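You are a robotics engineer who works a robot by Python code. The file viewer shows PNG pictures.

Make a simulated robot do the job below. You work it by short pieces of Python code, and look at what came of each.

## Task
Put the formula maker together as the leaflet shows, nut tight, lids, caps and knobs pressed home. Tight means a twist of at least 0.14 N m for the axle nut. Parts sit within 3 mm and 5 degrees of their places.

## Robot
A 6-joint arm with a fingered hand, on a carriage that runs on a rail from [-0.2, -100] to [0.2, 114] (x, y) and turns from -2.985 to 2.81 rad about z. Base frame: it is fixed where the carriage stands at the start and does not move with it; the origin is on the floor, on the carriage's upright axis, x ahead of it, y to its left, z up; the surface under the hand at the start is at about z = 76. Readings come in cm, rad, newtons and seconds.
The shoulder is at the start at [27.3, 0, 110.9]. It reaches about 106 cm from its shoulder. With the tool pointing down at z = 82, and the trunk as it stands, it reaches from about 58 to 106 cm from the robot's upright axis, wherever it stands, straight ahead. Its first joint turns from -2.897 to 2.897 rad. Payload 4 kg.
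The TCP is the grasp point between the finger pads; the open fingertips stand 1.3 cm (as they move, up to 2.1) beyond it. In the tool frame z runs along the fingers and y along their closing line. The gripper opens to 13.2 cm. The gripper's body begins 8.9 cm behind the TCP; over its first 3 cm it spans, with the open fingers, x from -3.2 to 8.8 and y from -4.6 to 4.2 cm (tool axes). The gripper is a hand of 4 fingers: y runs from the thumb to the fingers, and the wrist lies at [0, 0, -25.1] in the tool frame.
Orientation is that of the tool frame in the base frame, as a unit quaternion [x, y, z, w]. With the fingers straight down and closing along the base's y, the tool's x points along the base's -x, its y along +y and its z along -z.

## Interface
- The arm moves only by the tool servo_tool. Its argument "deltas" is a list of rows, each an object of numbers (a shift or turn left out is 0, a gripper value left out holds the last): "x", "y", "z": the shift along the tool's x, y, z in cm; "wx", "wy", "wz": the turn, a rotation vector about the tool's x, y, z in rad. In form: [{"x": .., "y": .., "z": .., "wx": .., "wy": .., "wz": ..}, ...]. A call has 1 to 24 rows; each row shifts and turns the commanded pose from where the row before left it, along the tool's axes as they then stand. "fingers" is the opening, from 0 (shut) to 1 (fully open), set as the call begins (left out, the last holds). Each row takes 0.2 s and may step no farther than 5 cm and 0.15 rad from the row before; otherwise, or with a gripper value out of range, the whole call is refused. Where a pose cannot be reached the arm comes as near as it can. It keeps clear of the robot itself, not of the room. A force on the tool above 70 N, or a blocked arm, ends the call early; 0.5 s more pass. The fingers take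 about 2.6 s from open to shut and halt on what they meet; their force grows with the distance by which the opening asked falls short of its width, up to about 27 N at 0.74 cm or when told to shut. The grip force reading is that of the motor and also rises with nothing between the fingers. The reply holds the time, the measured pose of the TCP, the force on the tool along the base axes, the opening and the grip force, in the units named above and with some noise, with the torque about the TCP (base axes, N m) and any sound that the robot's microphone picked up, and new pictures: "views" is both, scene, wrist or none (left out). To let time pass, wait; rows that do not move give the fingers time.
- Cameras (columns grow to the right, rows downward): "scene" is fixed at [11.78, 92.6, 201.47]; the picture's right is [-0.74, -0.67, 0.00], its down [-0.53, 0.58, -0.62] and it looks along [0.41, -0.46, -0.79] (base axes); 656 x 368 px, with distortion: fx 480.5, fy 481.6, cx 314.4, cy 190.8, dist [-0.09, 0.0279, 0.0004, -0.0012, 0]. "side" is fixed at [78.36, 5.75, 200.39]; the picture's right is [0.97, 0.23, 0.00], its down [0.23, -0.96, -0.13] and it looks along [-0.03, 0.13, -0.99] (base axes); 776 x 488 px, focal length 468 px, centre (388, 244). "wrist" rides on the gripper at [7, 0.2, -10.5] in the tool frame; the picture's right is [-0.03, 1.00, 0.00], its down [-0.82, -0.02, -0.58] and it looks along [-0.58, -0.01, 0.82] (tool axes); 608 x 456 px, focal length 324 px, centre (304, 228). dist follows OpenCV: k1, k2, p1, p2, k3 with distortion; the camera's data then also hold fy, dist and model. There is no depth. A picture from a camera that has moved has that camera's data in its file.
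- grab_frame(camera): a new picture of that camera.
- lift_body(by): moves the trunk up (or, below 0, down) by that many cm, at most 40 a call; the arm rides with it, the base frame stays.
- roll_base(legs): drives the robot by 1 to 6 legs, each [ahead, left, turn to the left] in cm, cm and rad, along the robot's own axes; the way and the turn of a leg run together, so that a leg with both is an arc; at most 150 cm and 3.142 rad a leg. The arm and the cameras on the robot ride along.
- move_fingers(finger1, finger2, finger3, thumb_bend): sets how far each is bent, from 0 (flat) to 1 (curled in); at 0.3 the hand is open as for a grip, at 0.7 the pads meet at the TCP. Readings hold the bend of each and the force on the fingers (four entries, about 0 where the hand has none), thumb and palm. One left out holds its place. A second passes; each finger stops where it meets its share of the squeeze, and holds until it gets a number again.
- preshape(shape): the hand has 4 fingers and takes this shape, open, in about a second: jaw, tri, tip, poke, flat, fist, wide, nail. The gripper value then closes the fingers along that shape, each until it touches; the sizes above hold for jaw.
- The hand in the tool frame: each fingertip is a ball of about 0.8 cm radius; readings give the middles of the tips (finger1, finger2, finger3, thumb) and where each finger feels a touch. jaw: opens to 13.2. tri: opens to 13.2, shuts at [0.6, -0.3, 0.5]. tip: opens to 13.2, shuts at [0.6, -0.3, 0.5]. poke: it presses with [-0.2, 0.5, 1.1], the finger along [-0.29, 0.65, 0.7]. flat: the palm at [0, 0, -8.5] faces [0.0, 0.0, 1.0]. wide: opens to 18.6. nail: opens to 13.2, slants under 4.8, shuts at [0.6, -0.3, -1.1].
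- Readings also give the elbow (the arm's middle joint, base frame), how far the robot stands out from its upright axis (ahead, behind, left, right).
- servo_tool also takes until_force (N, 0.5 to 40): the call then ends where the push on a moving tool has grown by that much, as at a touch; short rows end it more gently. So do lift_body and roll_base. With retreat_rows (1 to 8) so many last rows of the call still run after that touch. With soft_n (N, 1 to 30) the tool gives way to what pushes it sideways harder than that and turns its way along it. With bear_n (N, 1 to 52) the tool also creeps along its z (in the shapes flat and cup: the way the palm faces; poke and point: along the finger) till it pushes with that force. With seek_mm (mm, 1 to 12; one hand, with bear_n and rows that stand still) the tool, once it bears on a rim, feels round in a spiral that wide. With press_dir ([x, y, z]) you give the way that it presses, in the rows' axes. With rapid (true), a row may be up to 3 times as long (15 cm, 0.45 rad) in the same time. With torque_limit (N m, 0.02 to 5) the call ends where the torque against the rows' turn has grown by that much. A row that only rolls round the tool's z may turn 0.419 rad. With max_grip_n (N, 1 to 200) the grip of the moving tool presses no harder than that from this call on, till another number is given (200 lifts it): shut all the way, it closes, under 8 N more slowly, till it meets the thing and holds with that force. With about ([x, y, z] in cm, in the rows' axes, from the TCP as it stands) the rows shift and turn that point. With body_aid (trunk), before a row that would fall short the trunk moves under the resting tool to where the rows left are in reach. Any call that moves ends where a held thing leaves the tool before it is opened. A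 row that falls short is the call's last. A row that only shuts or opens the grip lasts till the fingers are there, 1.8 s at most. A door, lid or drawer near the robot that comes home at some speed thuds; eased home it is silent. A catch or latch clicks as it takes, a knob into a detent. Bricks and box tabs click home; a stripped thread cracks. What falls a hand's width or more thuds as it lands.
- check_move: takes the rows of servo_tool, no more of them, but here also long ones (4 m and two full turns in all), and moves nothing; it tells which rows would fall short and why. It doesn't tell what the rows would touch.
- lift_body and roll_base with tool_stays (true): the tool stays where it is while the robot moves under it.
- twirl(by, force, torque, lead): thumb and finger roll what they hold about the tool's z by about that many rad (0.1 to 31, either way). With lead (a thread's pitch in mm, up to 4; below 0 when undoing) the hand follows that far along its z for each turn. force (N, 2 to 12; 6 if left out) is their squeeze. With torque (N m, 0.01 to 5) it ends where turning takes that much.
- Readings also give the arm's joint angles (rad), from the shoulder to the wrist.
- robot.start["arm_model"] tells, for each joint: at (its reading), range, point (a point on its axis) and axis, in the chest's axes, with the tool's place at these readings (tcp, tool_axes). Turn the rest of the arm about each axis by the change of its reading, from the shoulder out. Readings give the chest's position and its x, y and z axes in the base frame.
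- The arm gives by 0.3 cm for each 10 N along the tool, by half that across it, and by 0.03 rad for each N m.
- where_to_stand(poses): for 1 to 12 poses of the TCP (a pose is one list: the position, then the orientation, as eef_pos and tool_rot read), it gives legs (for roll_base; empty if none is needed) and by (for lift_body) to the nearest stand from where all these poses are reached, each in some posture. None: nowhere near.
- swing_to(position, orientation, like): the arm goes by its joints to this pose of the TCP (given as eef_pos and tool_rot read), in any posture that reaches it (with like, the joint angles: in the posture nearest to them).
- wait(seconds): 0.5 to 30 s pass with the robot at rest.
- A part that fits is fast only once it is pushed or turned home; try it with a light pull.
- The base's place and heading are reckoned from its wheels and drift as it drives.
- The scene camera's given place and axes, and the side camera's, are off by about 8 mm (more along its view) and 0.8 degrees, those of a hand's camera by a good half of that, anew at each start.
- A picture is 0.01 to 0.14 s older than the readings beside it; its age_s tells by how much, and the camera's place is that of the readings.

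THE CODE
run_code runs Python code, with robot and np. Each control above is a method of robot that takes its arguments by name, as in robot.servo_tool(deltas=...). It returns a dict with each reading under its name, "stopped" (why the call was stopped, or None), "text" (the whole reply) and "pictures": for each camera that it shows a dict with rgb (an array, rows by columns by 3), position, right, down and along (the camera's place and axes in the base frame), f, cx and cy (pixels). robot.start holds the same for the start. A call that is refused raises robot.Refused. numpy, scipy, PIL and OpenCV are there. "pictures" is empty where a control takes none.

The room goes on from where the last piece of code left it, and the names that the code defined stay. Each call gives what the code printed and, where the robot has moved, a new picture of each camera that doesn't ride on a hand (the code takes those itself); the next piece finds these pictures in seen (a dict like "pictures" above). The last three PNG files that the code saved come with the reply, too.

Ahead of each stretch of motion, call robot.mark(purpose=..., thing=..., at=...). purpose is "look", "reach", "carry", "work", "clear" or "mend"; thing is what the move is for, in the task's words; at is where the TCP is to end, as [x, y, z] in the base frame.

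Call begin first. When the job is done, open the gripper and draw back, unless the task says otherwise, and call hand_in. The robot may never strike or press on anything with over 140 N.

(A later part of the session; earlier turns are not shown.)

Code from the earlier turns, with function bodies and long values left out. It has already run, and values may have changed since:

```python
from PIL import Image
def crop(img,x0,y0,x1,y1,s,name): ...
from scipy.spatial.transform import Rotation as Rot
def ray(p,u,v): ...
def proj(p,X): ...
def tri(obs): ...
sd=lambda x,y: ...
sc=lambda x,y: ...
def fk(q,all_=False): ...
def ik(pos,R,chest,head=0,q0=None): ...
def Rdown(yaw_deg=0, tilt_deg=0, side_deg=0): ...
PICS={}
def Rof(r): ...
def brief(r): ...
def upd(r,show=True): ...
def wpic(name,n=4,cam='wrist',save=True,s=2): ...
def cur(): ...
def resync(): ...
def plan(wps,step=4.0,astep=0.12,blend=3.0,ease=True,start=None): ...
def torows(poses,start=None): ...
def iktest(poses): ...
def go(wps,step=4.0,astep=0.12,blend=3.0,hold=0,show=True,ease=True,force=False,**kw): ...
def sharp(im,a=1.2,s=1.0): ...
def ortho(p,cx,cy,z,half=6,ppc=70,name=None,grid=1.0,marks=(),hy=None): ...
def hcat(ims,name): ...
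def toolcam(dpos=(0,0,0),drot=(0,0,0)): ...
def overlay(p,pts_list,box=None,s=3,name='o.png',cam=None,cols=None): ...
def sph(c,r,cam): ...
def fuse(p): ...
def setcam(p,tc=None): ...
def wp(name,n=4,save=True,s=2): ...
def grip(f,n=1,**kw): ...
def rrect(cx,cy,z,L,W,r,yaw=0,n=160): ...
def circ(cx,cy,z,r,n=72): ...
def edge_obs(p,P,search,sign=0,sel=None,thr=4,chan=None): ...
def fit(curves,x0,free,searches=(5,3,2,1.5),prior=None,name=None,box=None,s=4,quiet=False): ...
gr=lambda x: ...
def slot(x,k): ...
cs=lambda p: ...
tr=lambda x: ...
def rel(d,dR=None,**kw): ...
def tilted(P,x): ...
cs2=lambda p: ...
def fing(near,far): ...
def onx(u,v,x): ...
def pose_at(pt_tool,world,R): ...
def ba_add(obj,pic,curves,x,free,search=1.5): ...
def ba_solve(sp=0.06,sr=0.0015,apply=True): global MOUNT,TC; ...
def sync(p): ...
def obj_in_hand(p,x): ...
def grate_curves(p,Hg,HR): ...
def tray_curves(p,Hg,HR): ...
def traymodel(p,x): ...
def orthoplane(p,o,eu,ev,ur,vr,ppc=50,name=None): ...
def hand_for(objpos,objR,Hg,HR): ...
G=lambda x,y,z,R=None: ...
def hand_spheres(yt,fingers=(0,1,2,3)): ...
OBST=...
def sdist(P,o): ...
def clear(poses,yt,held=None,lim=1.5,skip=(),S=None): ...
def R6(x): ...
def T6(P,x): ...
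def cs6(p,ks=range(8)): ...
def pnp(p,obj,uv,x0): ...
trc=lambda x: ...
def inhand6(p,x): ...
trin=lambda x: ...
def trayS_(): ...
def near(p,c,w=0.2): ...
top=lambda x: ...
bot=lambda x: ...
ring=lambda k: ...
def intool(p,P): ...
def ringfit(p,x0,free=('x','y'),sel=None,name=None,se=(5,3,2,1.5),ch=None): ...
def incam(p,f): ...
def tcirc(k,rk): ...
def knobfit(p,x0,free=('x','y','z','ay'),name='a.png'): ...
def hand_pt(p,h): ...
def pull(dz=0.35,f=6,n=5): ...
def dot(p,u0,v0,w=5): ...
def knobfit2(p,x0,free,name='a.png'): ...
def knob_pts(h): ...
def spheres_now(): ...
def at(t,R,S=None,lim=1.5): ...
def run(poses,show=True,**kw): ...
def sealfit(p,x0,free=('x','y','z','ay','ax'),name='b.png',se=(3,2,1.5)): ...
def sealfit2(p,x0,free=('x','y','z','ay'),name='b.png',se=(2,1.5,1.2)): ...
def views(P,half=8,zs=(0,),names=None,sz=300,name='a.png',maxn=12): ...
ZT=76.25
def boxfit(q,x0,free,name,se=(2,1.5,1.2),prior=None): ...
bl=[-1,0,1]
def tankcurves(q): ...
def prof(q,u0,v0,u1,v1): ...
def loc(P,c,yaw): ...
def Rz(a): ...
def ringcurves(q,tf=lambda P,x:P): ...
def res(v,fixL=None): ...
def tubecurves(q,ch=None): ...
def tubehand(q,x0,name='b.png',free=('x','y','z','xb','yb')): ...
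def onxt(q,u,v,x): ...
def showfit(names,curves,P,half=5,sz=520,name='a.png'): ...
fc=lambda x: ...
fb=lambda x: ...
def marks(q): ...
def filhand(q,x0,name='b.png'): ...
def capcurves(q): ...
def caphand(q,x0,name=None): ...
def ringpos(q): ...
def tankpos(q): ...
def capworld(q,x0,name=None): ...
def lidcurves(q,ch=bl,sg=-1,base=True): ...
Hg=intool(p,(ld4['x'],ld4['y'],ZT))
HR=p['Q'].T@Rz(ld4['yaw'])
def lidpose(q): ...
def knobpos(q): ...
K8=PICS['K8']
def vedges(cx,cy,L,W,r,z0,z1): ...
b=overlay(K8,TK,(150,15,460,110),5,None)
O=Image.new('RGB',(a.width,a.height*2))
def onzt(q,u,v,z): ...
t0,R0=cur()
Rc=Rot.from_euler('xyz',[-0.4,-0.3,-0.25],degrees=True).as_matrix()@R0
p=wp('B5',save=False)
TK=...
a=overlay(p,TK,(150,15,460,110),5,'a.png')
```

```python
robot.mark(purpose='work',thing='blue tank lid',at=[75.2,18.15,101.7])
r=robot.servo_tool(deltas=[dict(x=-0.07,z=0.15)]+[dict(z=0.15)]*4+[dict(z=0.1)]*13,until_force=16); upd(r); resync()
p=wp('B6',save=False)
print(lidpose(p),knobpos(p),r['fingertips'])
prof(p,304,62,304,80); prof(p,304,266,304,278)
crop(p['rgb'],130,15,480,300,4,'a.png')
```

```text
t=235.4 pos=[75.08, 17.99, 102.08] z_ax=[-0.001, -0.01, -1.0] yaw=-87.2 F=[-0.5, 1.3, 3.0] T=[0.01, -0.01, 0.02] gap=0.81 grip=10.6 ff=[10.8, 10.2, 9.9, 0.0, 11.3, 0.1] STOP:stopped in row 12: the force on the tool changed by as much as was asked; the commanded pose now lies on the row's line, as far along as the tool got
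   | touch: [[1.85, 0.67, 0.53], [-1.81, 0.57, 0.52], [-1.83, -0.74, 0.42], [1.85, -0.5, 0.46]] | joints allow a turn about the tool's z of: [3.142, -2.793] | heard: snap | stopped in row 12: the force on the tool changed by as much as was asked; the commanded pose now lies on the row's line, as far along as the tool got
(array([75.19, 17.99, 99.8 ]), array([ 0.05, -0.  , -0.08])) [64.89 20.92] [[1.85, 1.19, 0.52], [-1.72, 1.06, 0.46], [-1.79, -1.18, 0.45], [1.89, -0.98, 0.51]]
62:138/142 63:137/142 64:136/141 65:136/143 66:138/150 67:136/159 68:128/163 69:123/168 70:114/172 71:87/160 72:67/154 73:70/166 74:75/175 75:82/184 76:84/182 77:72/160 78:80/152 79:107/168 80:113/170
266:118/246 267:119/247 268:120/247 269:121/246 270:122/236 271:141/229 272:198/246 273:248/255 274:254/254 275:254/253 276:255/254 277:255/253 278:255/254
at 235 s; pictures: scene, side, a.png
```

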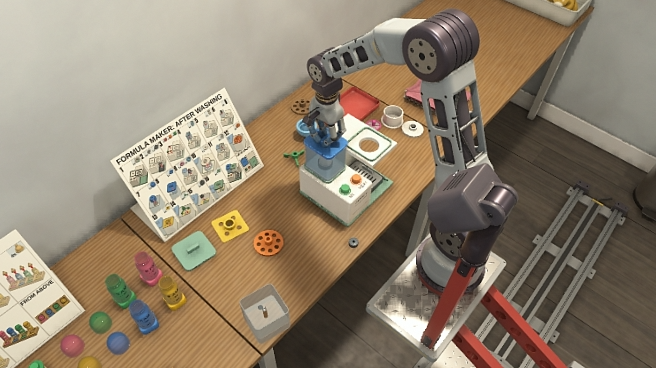

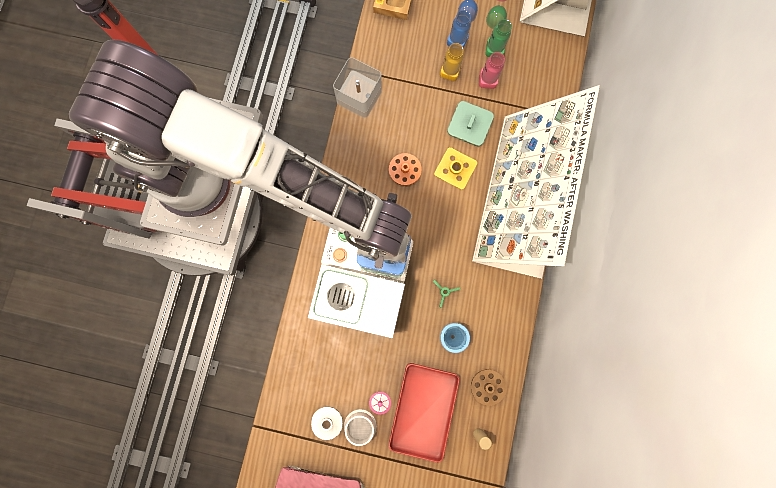

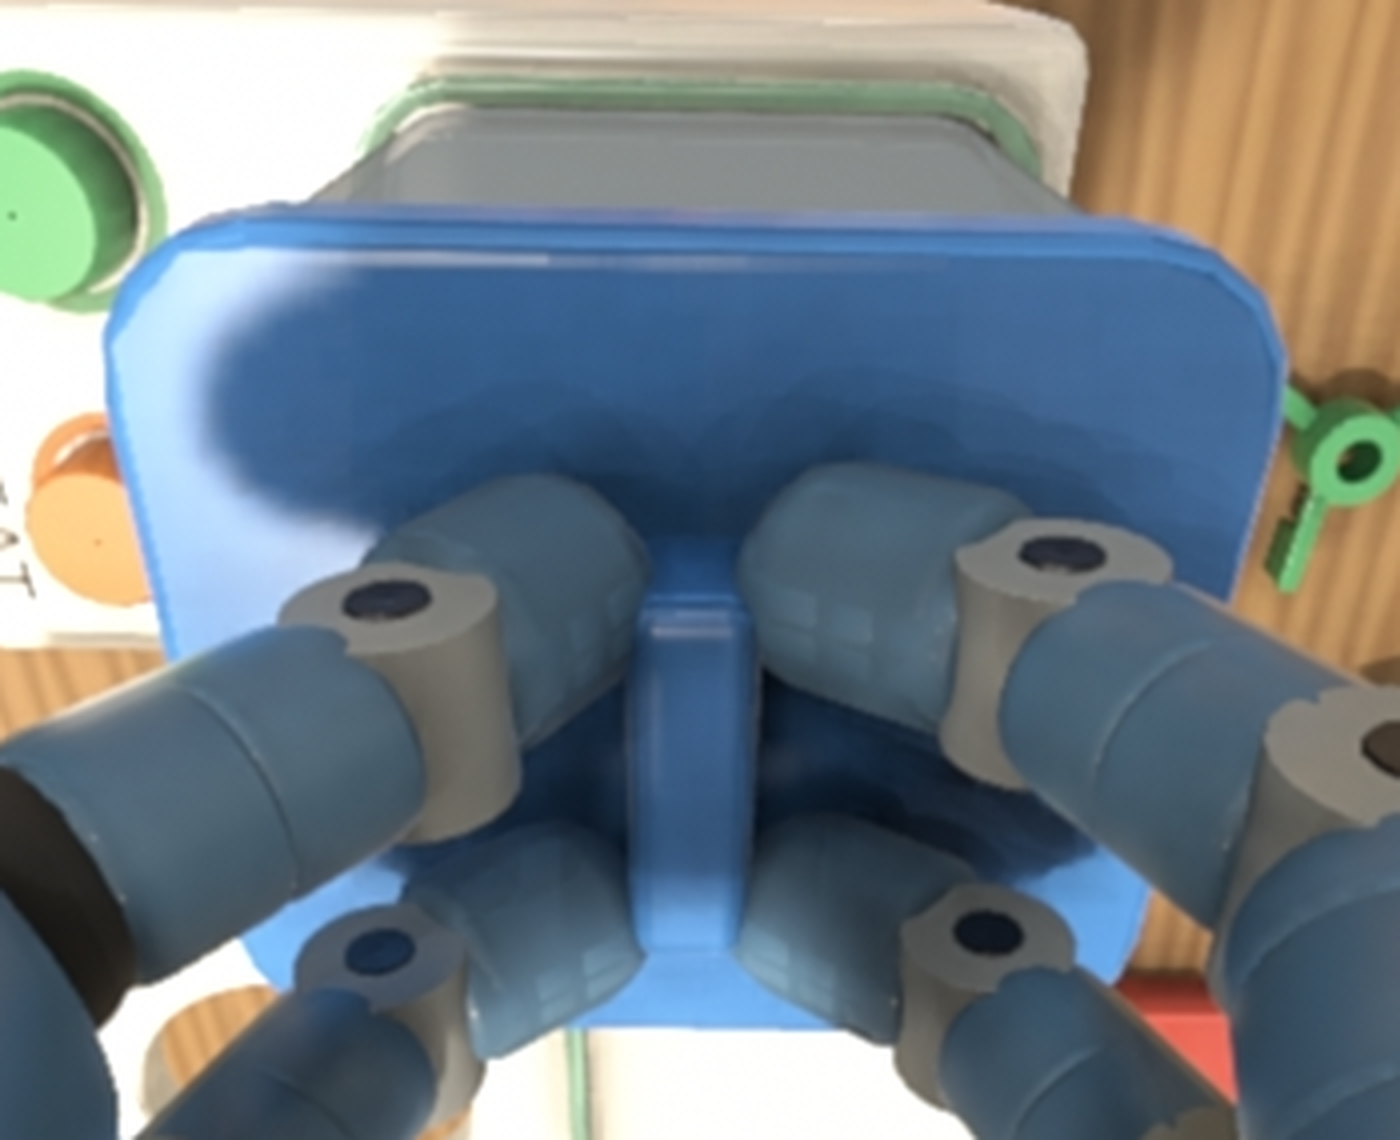

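```python
OBST['tank']=('b',(69.9,80.6),(13.4,22.6),(89.1,100.7)); OBST['handle']=('b',(74.6,75.9),(16.1,19.9),(100.7,102.3))
for k in('L1','L2'):
    q=PICS[k]; crop(sharp(q['rgb']) if False else q['rgb'],0,0,608,456,2.6,k+'.png')
views((97,2.8,79),half=6,sz=300,names=['w1','w2','L1','L2','g1','g2','t1','m1','k7','o7','s1','T1','T4','U4','F4','SC','SD','k2','k3','o1','o2','F1','V1'])
```

```text
11
at 235 s; pictures: L1.png, L2.png, a.png
```

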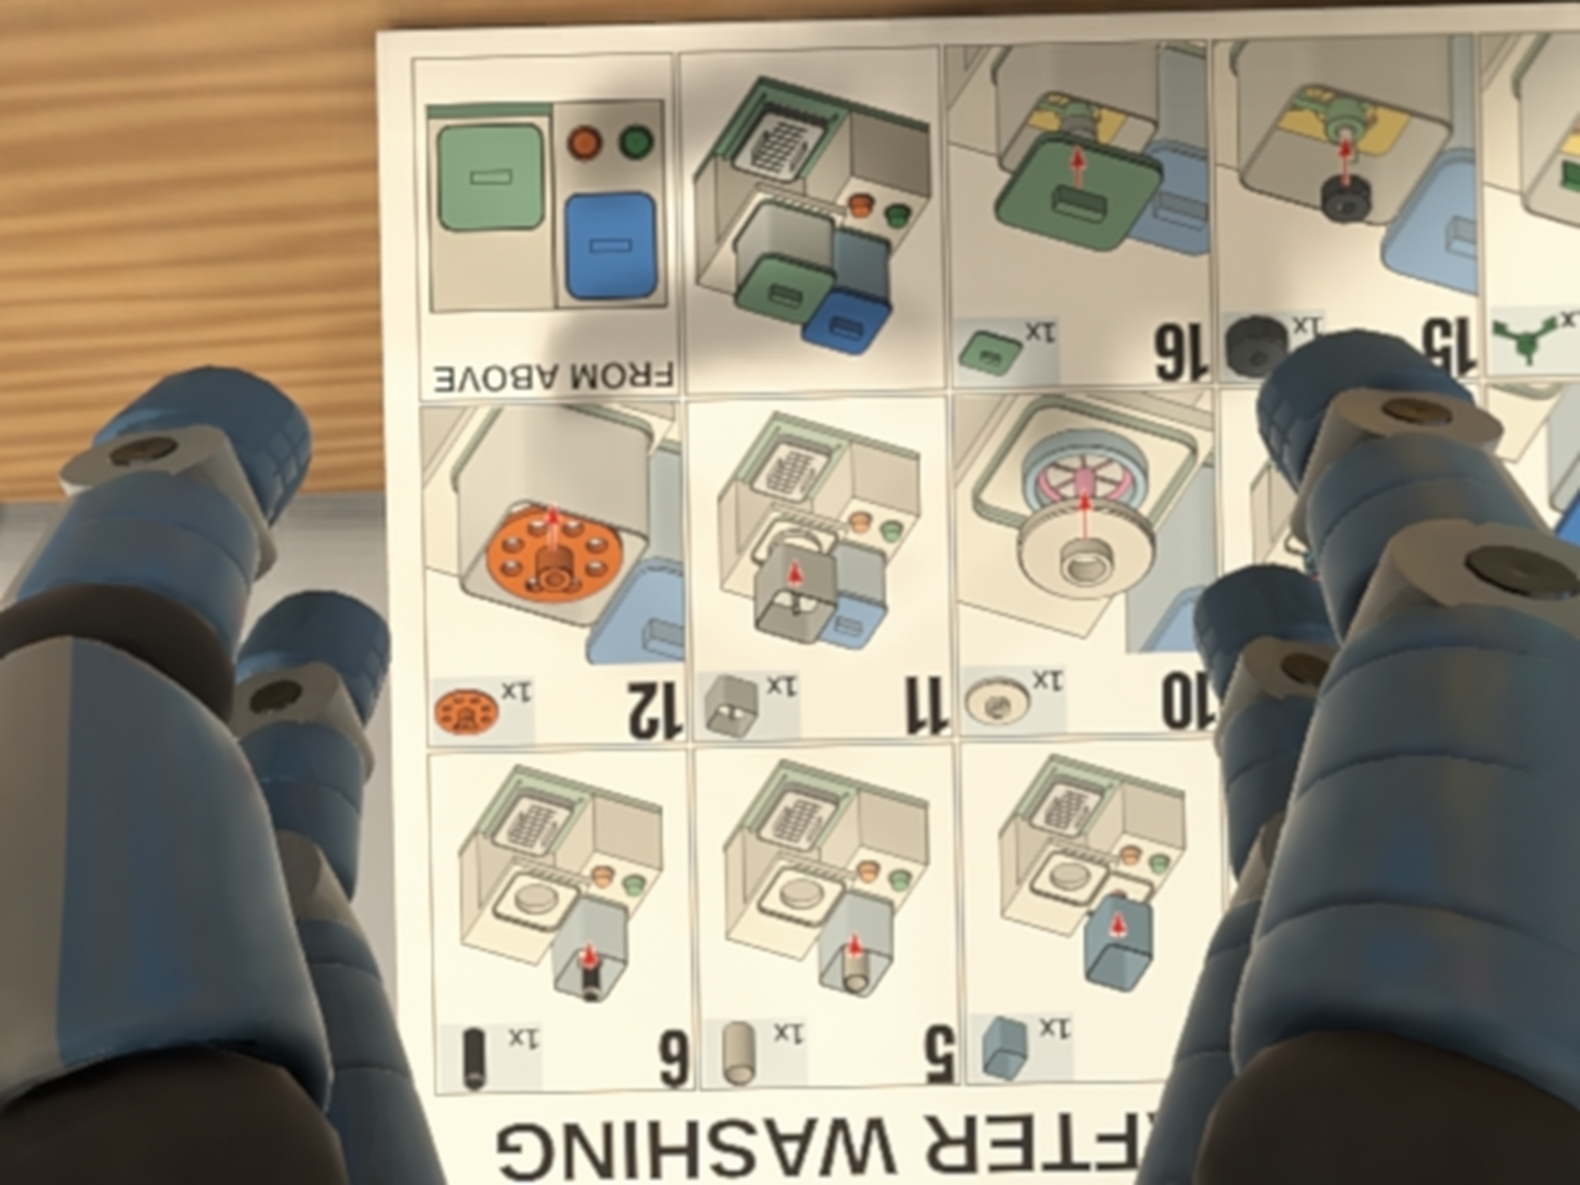

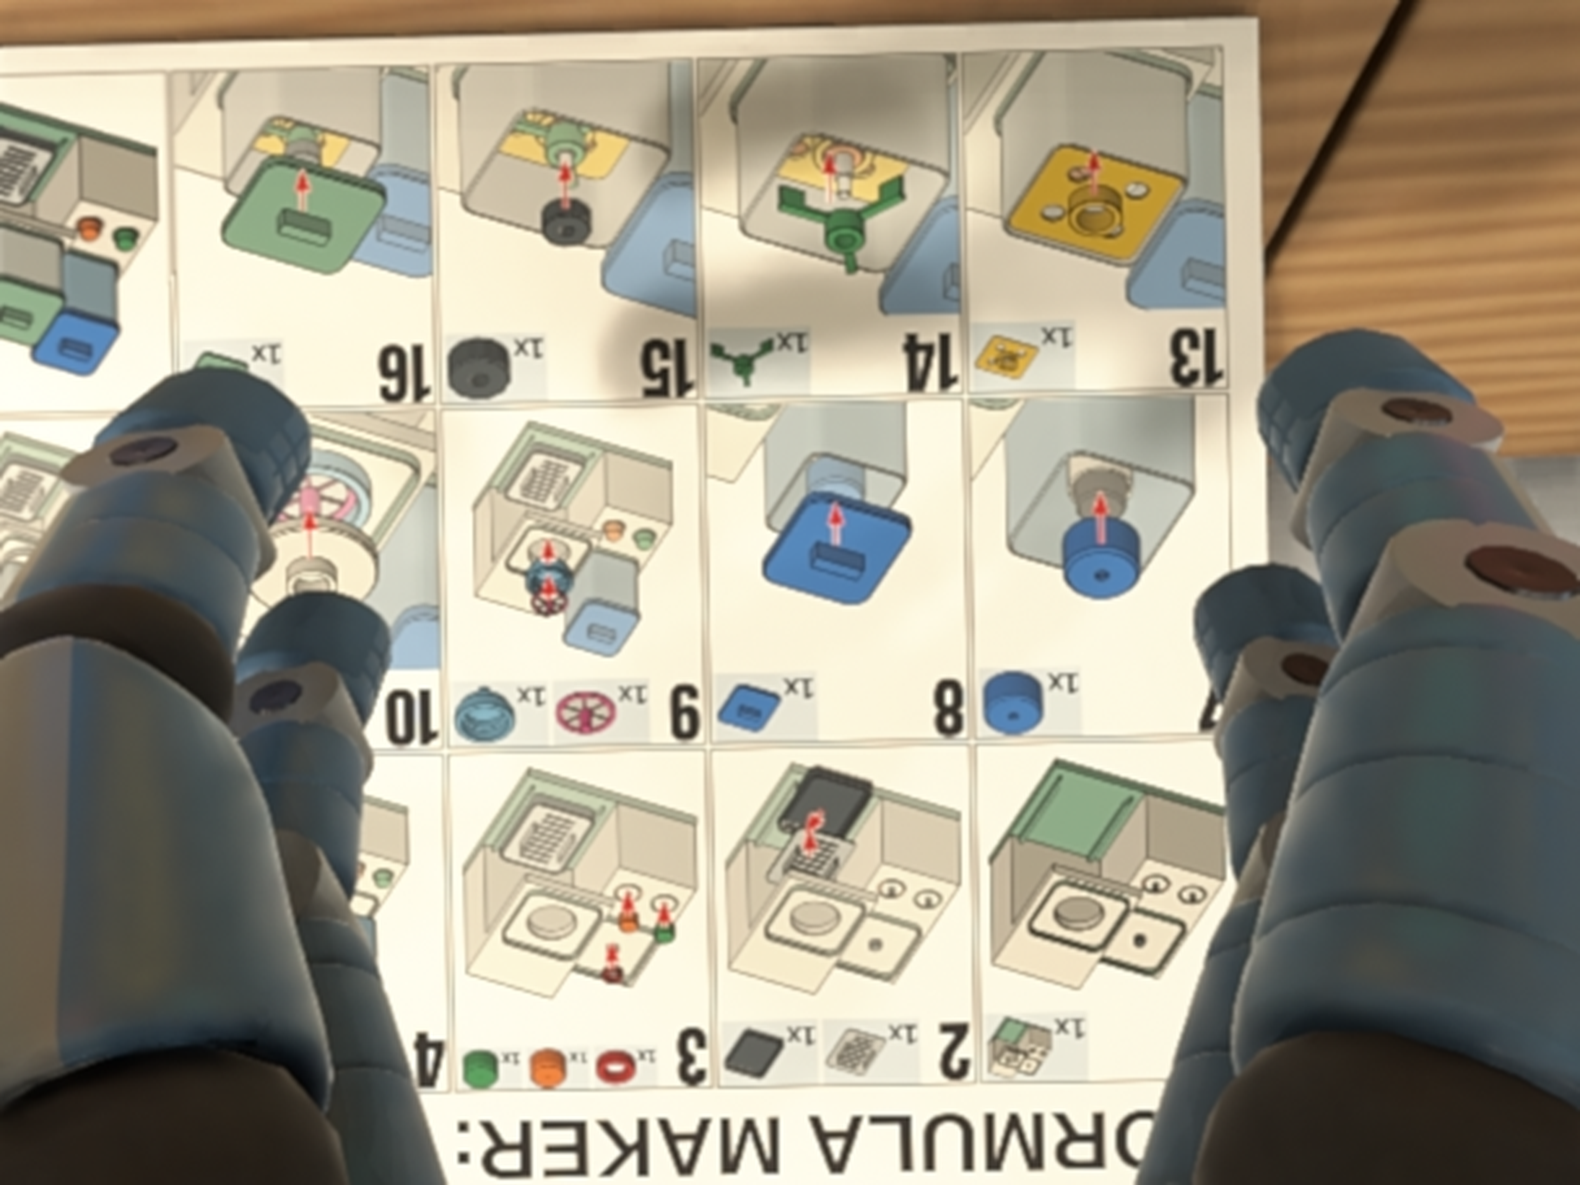

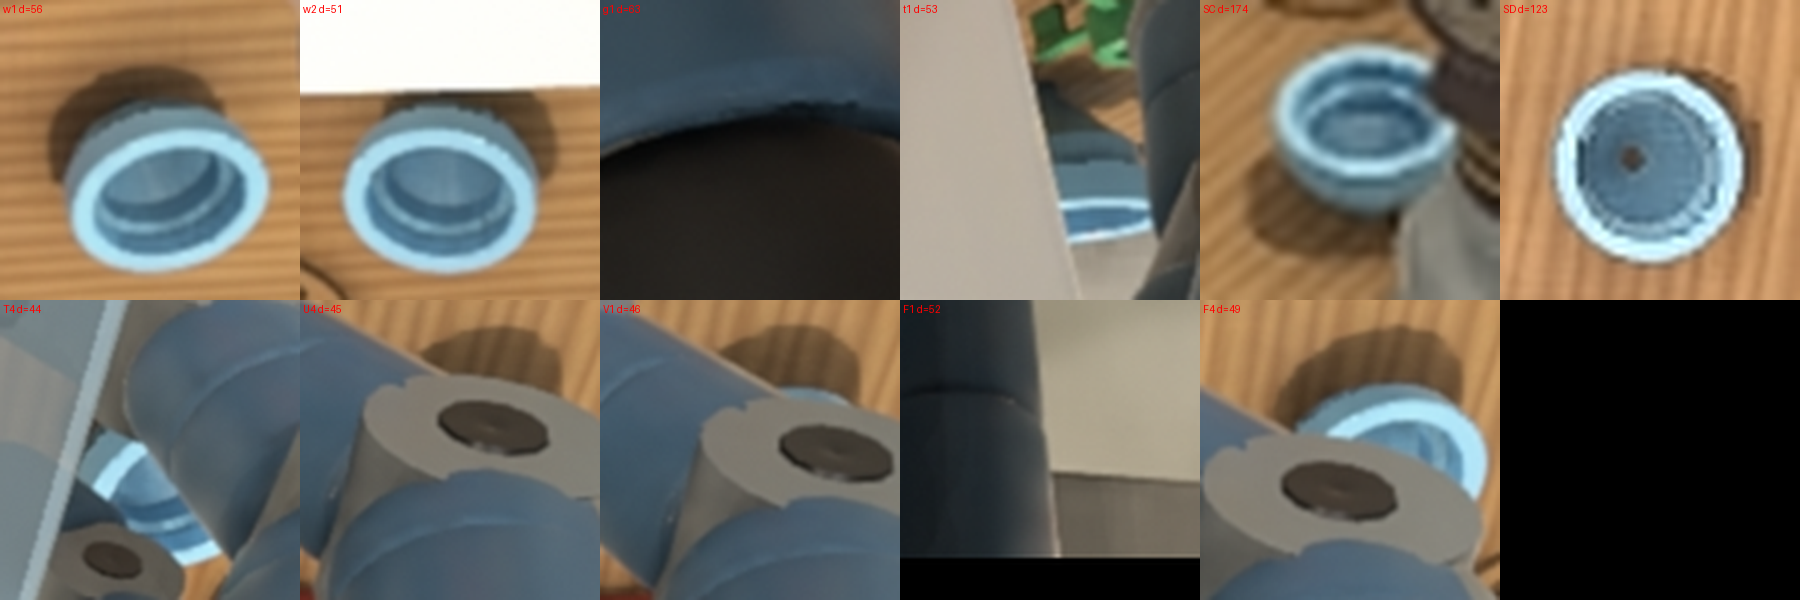

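```python
robot.mark(purpose='clear',thing='blue tank lid',at=[75.1,18.0,105.5])
r=robot.servo_tool(deltas=[dict(z=-0.1),{},dict(z=-0.5),dict(z=-1.5),dict(z=-1.6)],fingers=0.25); upd(r); resync()
p=wp('B7',save=False); sync(p)
x=fit([dict(p=p,f=lambda x:rrect(x['x'],x['y'],x['z'],10.55,9.12,1.48,x['yaw']),chan=bl,sign=-1,thr=8,sel=near(p,-1,-0.7))],dict(x=75.25,y=18.0,z=100.5,yaw=0),['x','y','z','yaw'],(4,3,2,1.5),name='b.png')
R=Rdown(-90)
W=[((84,12,105.5),R),((95,4.2,97),R),((97,2.9,87),R)]
kw=dict(step=[3.5,4,3],blend=[4,4])
P=plan(W,**kw); b=clear(P,5.6,lim=3); print(iktest(P)[0])
assert all(v[0]>1.2 for k,v in b.items() if k!='table')
robot.mark(purpose='reach',thing='funnel',at=[97,2.9,81.5])
r=go(W,fingers=0.68,**kw)
p=wp('N1')
```

```text
t=236.8 pos=[75.06, 18.24, 105.59] z_ax=[-0.001, -0.01, -1.0] yaw=-87.2 F=[-0.5, -0.4, -0.2] T=[-0.03, 0.01, -0.04] gap=3.37 grip=0.1 ff=[0.0, 0.1, 0.0, 0.0, 0.0, 0.0]
   | joints allow a turn about the tool's z of: [3.142, -2.793]
{'x': 75.131, 'y': 18.202, 'z': 100.636, 'yaw': -0.206} n [67] med 0.26
clearance 12 rows {'handle': (1.9, 2, [1.8, -5.6, 0.5]), 'tank': (2.01, 4, [1.8, -5.6, 0.5])}
2.80486500538098e-10
t=239.7 pos=[97.13, 2.8, 87.16] z_ax=[0.003, 0.0, -1.0] yaw=-90.0 F=[-0.4, 0.7, 0.1] T=[0.0, 0.0, -0.02] gap=8.66 grip=0.2 ff=[0.0, 0.0, 0.1, 0.0, 0.0, 0.1]
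   | joints allow a turn about the tool's z of: [3.316, -2.618]
at 240 s; pictures: scene, side, b.png, N1.png
```

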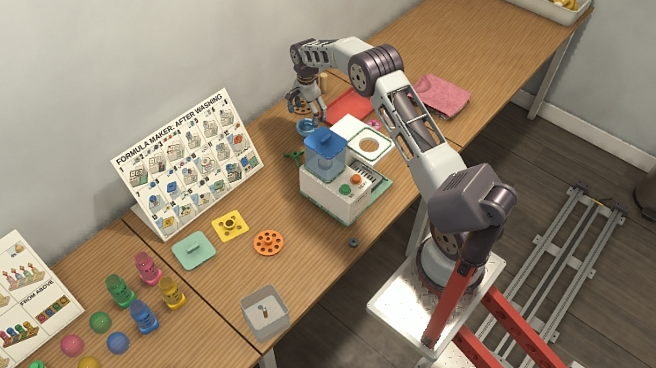

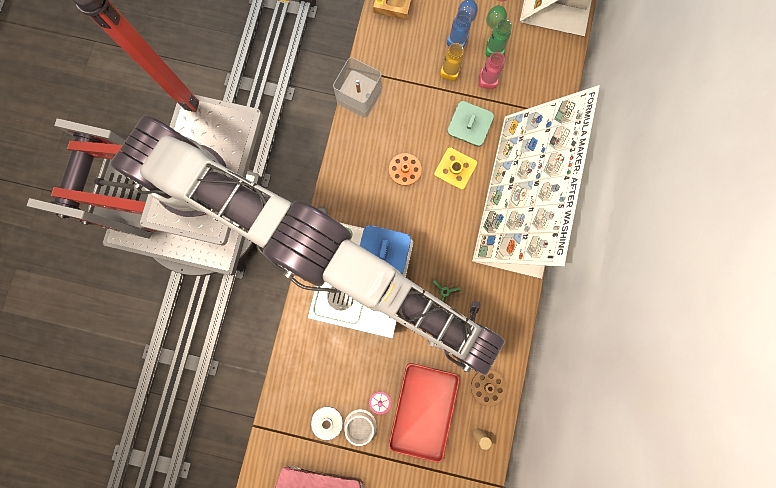

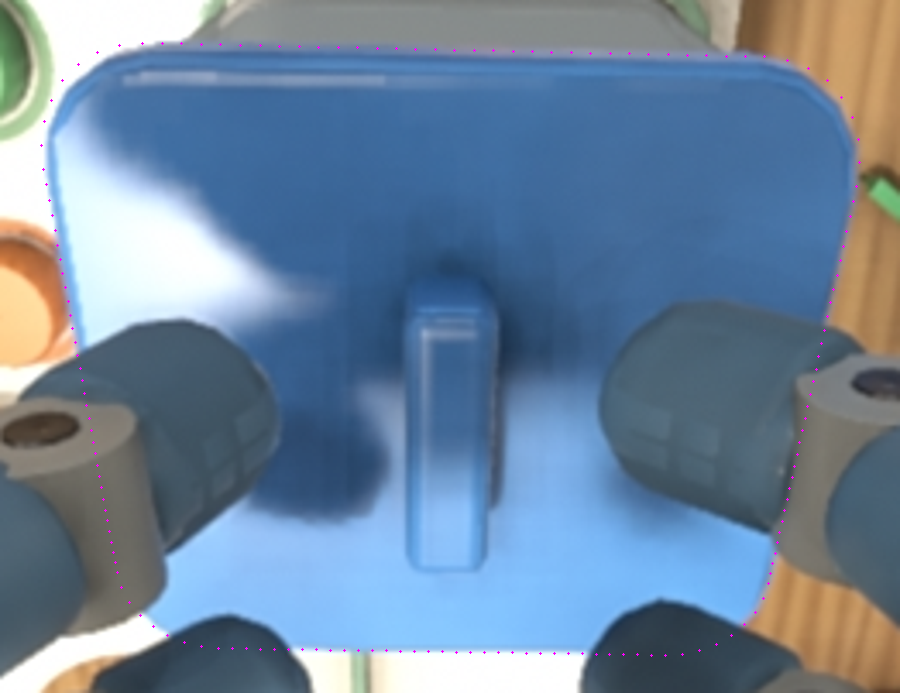

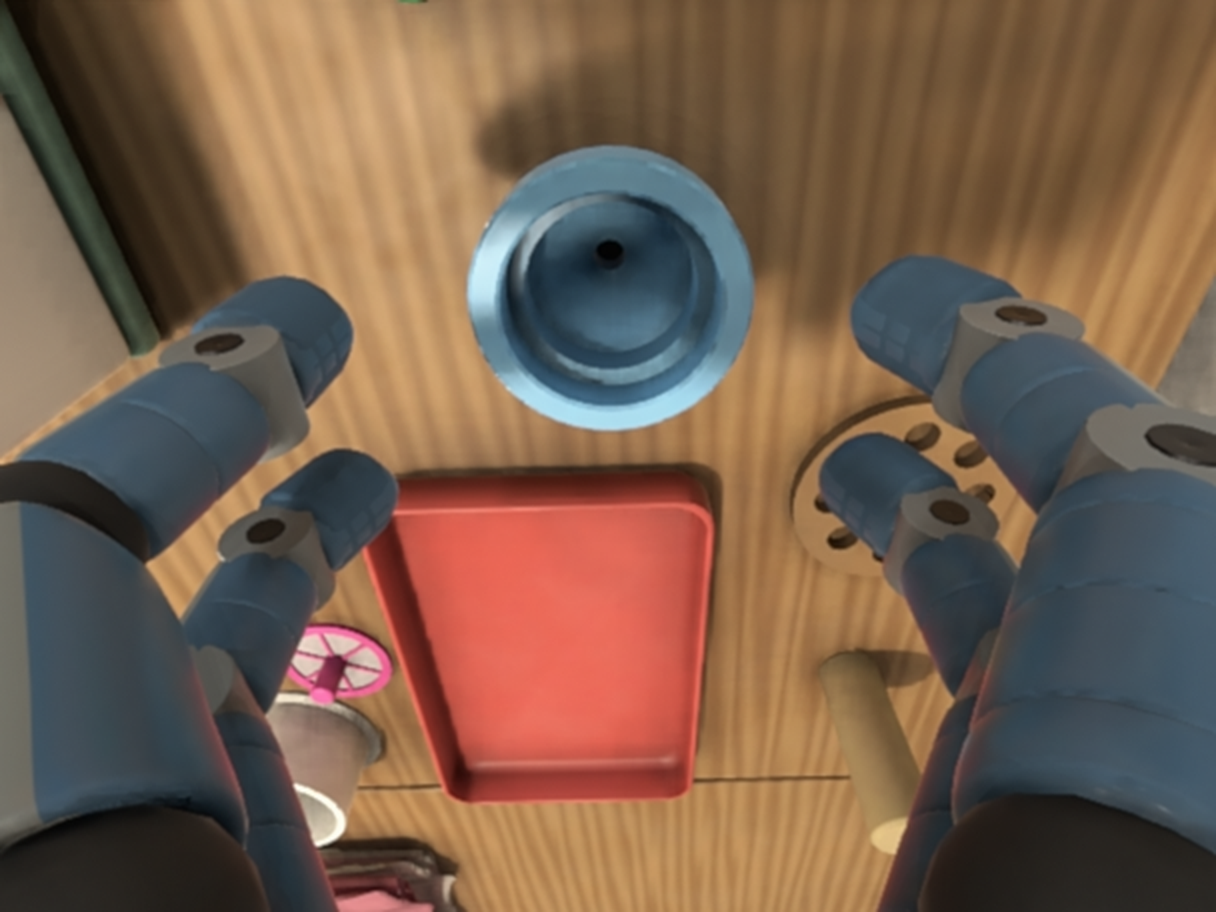

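```python
def funcurves(q,hole=True):
    c=[dict(p=q,f=lambda x:circ(x['x'],x['y'],x['z'],x['r']),chan=bl,sign=-1,sel=near(q,-1,-0.2),thr=8),
       dict(p=q,f=lambda x:circ(x['x'],x['y'],x['z']-x['hc'],x['r']),chan=bl,sign=-1,sel=near(q,1,0.5),thr=6),
       dict(p=q,f=lambda x:circ(x['x'],x['y'],x['z'],x['ri']),sign=1,thr=3)]
    if hole: c.append(dict(p=q,f=lambda x:circ(x['x'],x['y'],ZT+x['zh'],0.48,24),sign=1,sel=near(q,-1,0),thr=2))
    return c
fu=fit(funcurves(p),dict(x=97.3,y=2.9,z=81.7,r=3.65,ri=2.8,hc=1.5,zh=0.0),['x','y','z','r','ri','hc'],(6,4,2,1.5),name='b.png')
print('T' in PICS['w2'])
C=[circ(fu['x'],fu['y'],fu['z'],fu['r']),circ(fu['x'],fu['y'],fu['z']-1.4,fu['r']),circ(fu['x'],fu['y'],fu['z']-2.8,3.0),circ(fu['x'],fu['y'],ZT,0.8)]
showfit(['w2','t1','F4'],C,(97.3,2.9,79.5),5,560)
```

```text
{'x': 97.258, 'y': 2.656, 'z': 81.642, 'r': 3.672, 'ri': 2.861, 'hc': 1.397} n [41, 24, 58, 11] med 0.14
True
at 240 s; pictures: b.png, a.png
```

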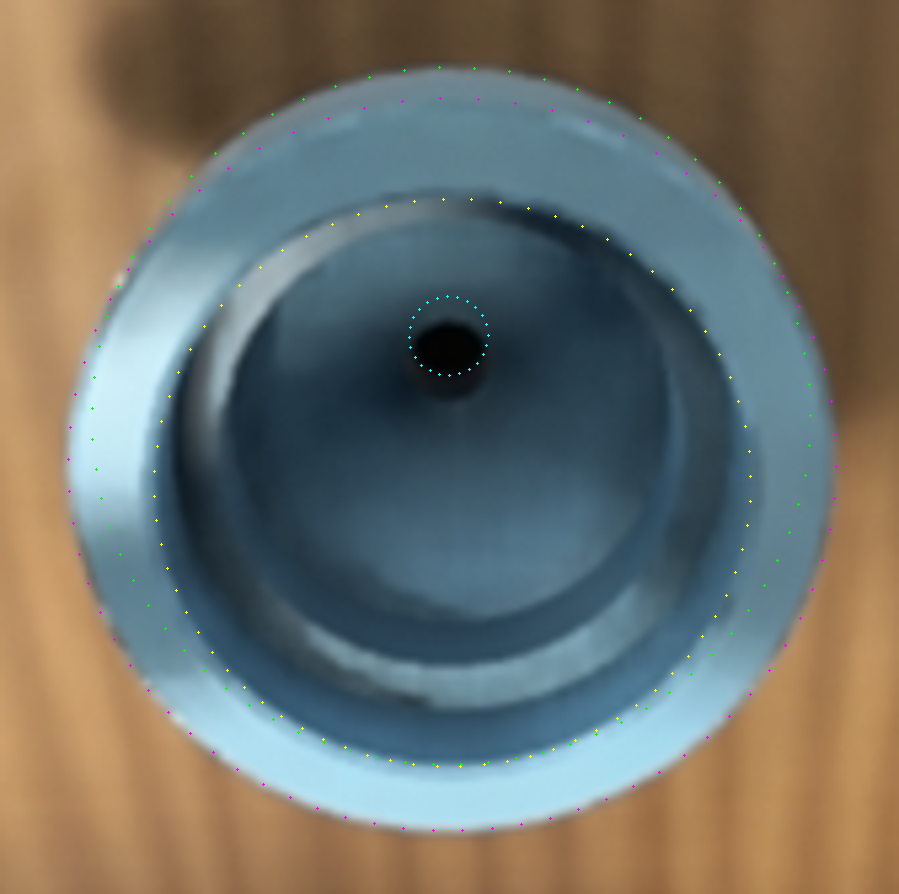

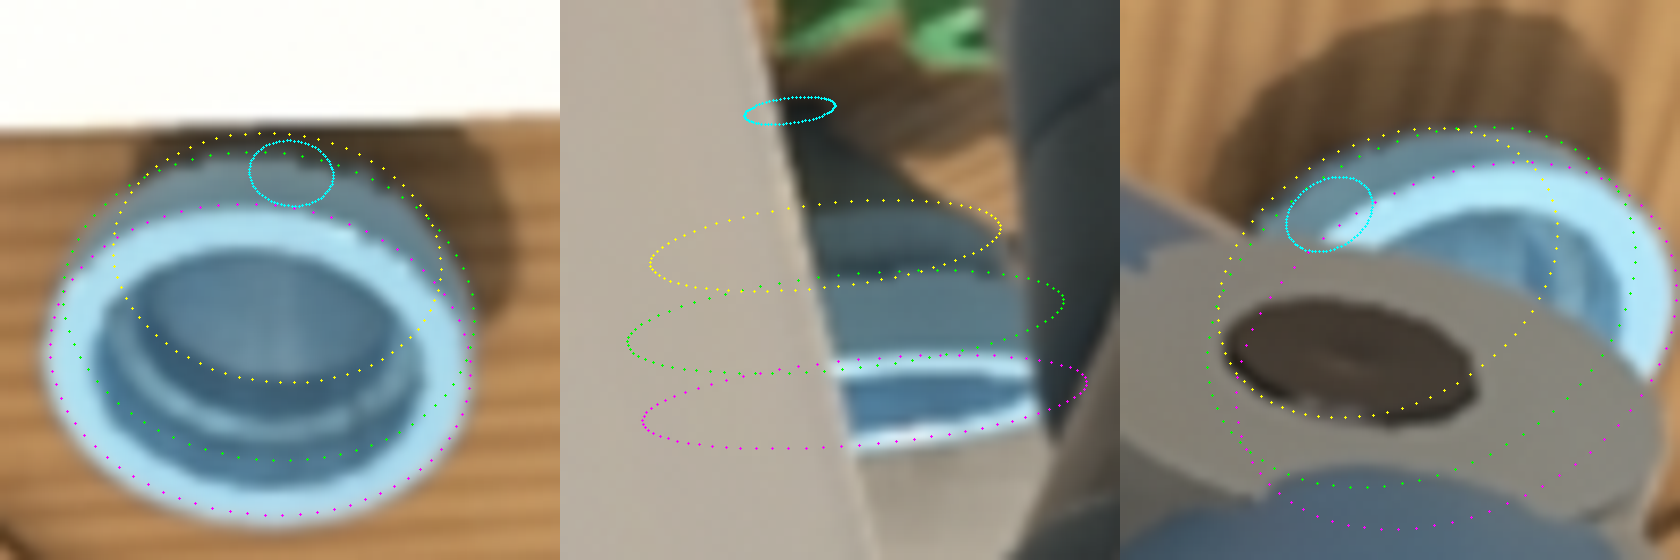

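```python
sync(p); N1=p
r=go([((97.26,2.66,81.65),R)],step=1.8,fingers=0.62)
p=wp('N2',save=False)
fu2=fit(funcurves(p),fu,['x','y','z'],(6,4,2,1.5),name='b.png')
h=intool(p,(fu2['x'],fu2['y'],fu2['z'])); print(h)
if abs(h[0])<0.45 and abs(h[1])<0.45 and -0.4<h[2]<0.4:
    r=robot.servo_tool(deltas=[dict(x=float(h[0]),y=float(h[1]),z=float(h[2]+0.08))]+[{}]*6,fingers=0.0,max_grip_n=7); upd(r); resync()
    print(r['fingertips'],r['touch']); p=wp('N3')
```

```text
t=241.1 pos=[97.39, 2.79, 81.77] z_ax=[0.003, 0.0, -1.0] yaw=-90.0 F=[-0.1, -0.2, 0.9] T=[0.0, -0.01, -0.01] gap=8.16 grip=0.0 ff=[0.0, 0.0, 0.1, 0.1, 0.0, 0.0]
   | joints allow a turn about the tool's z of: [3.316, -2.618]
{'x': 97.283, 'y': 2.717, 'z': 81.639} n [37, 24, 65, 11] med 0.17
[ 0.08 -0.08  0.1 ]
t=242.9 pos=[97.21, 2.59, 81.55] z_ax=[0.003, 0.0, -1.0] yaw=-90.0 F=[-0.2, 0.1, 0.3] T=[0.0, 0.02, -0.02] gap=5.81 grip=6.7 ff=[5.7, 5.9, 5.8, 0.0, 5.5, 0.0]
   | mean force: [-0.14, 0.04, 0.24] | touch: [[1.46, 3.27, 0.46], [-1.59, 3.25, 0.54], [-1.42, -3.34, 0.53], [1.66, -3.27, 0.47]] | joints allow a turn about the tool's z of: [3.316, -2.618]
[[1.77, 3.78, 0.52], [-1.73, 3.67, 0.58], [-1.8, -3.67, 0.52], [1.87, -3.75, 0.51]] [[1.46, 3.27, 0.46], [-1.59, 3.25, 0.54], [-1.42, -3.34, 0.53], [1.66, -3.27, 0.47]]
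at 243 s; pictures: scene, side, b.png, N3.png
```

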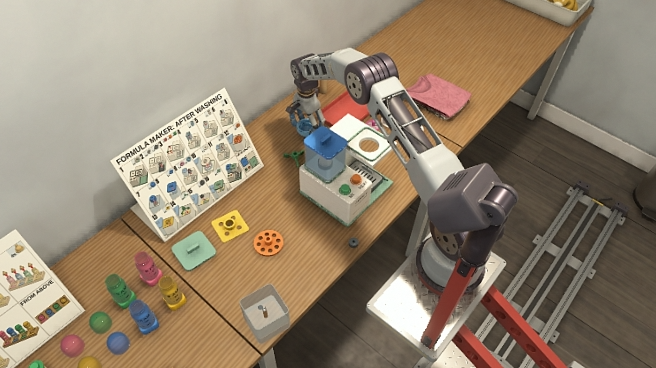

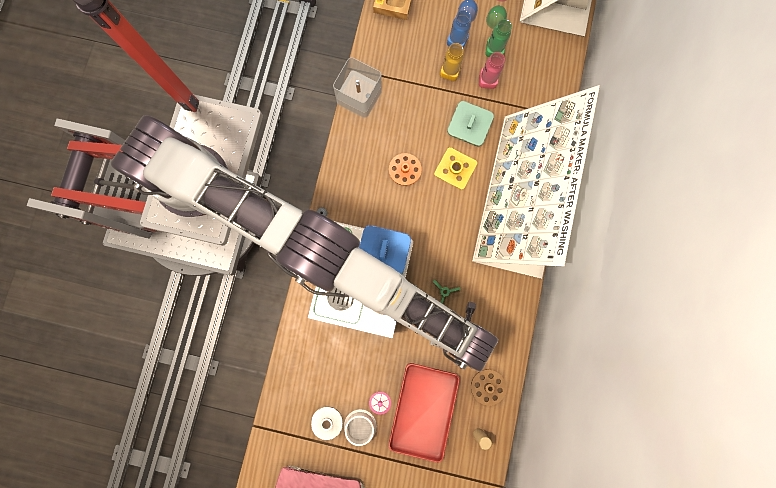

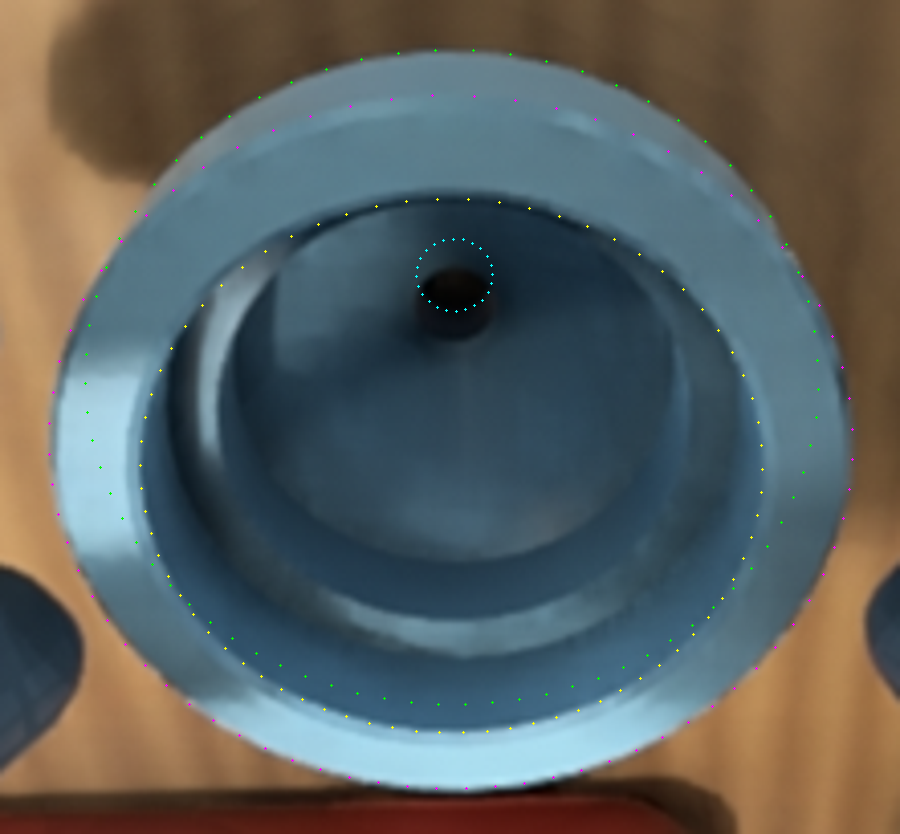

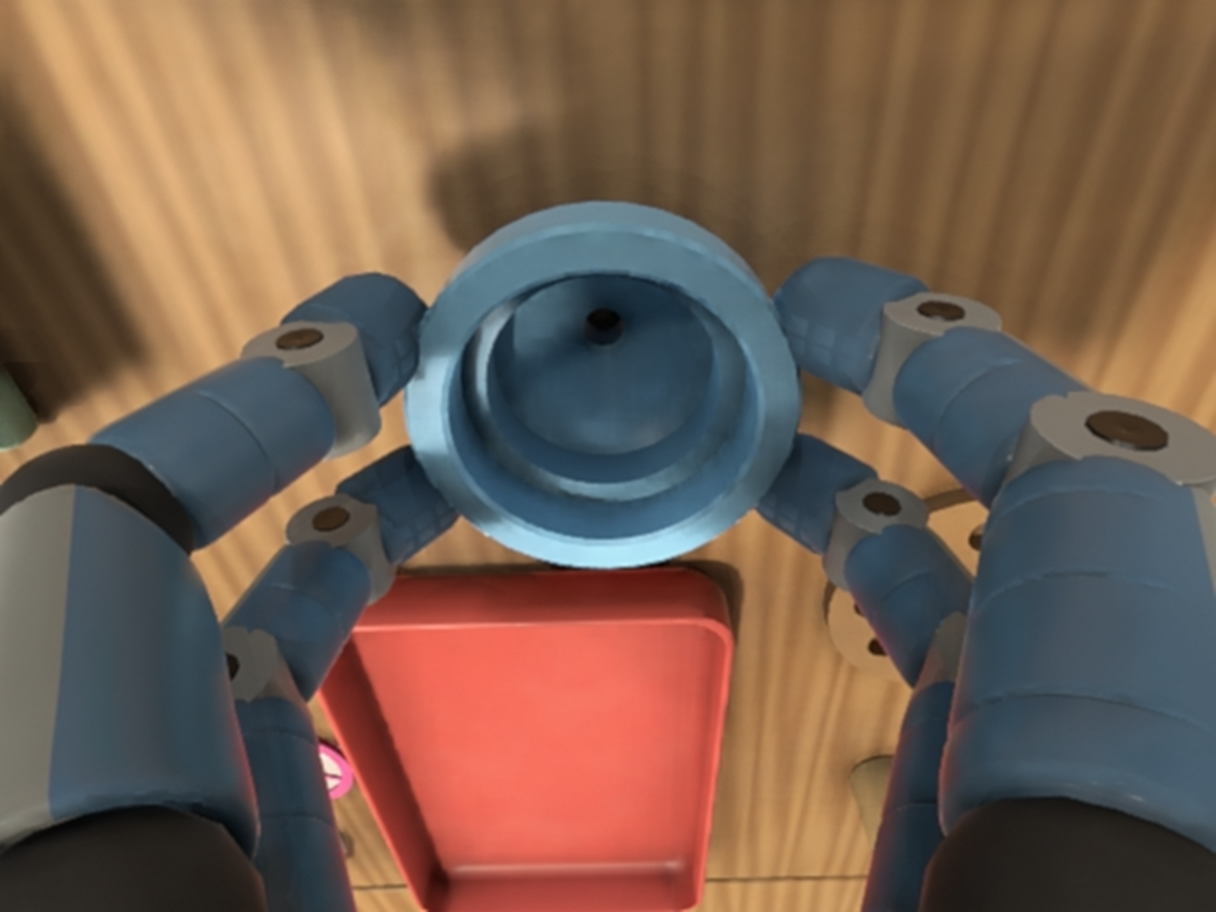

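```python
fu3=fit(funcurves(p),fu2,['x','y','z'],(3,2,1.5))
Hf=intool(p,(fu3['x'],fu3['y'],fu3['z'])); print(Hf)
showfit(['T4','T7','o7'],[circ(68.1,6.05,95.2,3.1),circ(68.1,6.05,93.7,3.1),rrect(68.15,6.05,95.9,10.9,10.9,1.6)],(68.1,6.05,95),7,600)
showfit(['w1','w2','k7'],[circ(68.1,6.05,95.2,3.1),circ(68.1,6.05,93.7,3.1),rrect(68.15,6.05,95.9,10.9,10.9,1.6)],(68.1,6.05,95),7,600,'b.png')
```

```text
{'x': 97.185, 'y': 2.648, 'z': 81.681} n [27, 23, 66, 10] med 0.17
[ 0.06  0.02 -0.12]
at 243 s; pictures: a.png, b.png
```

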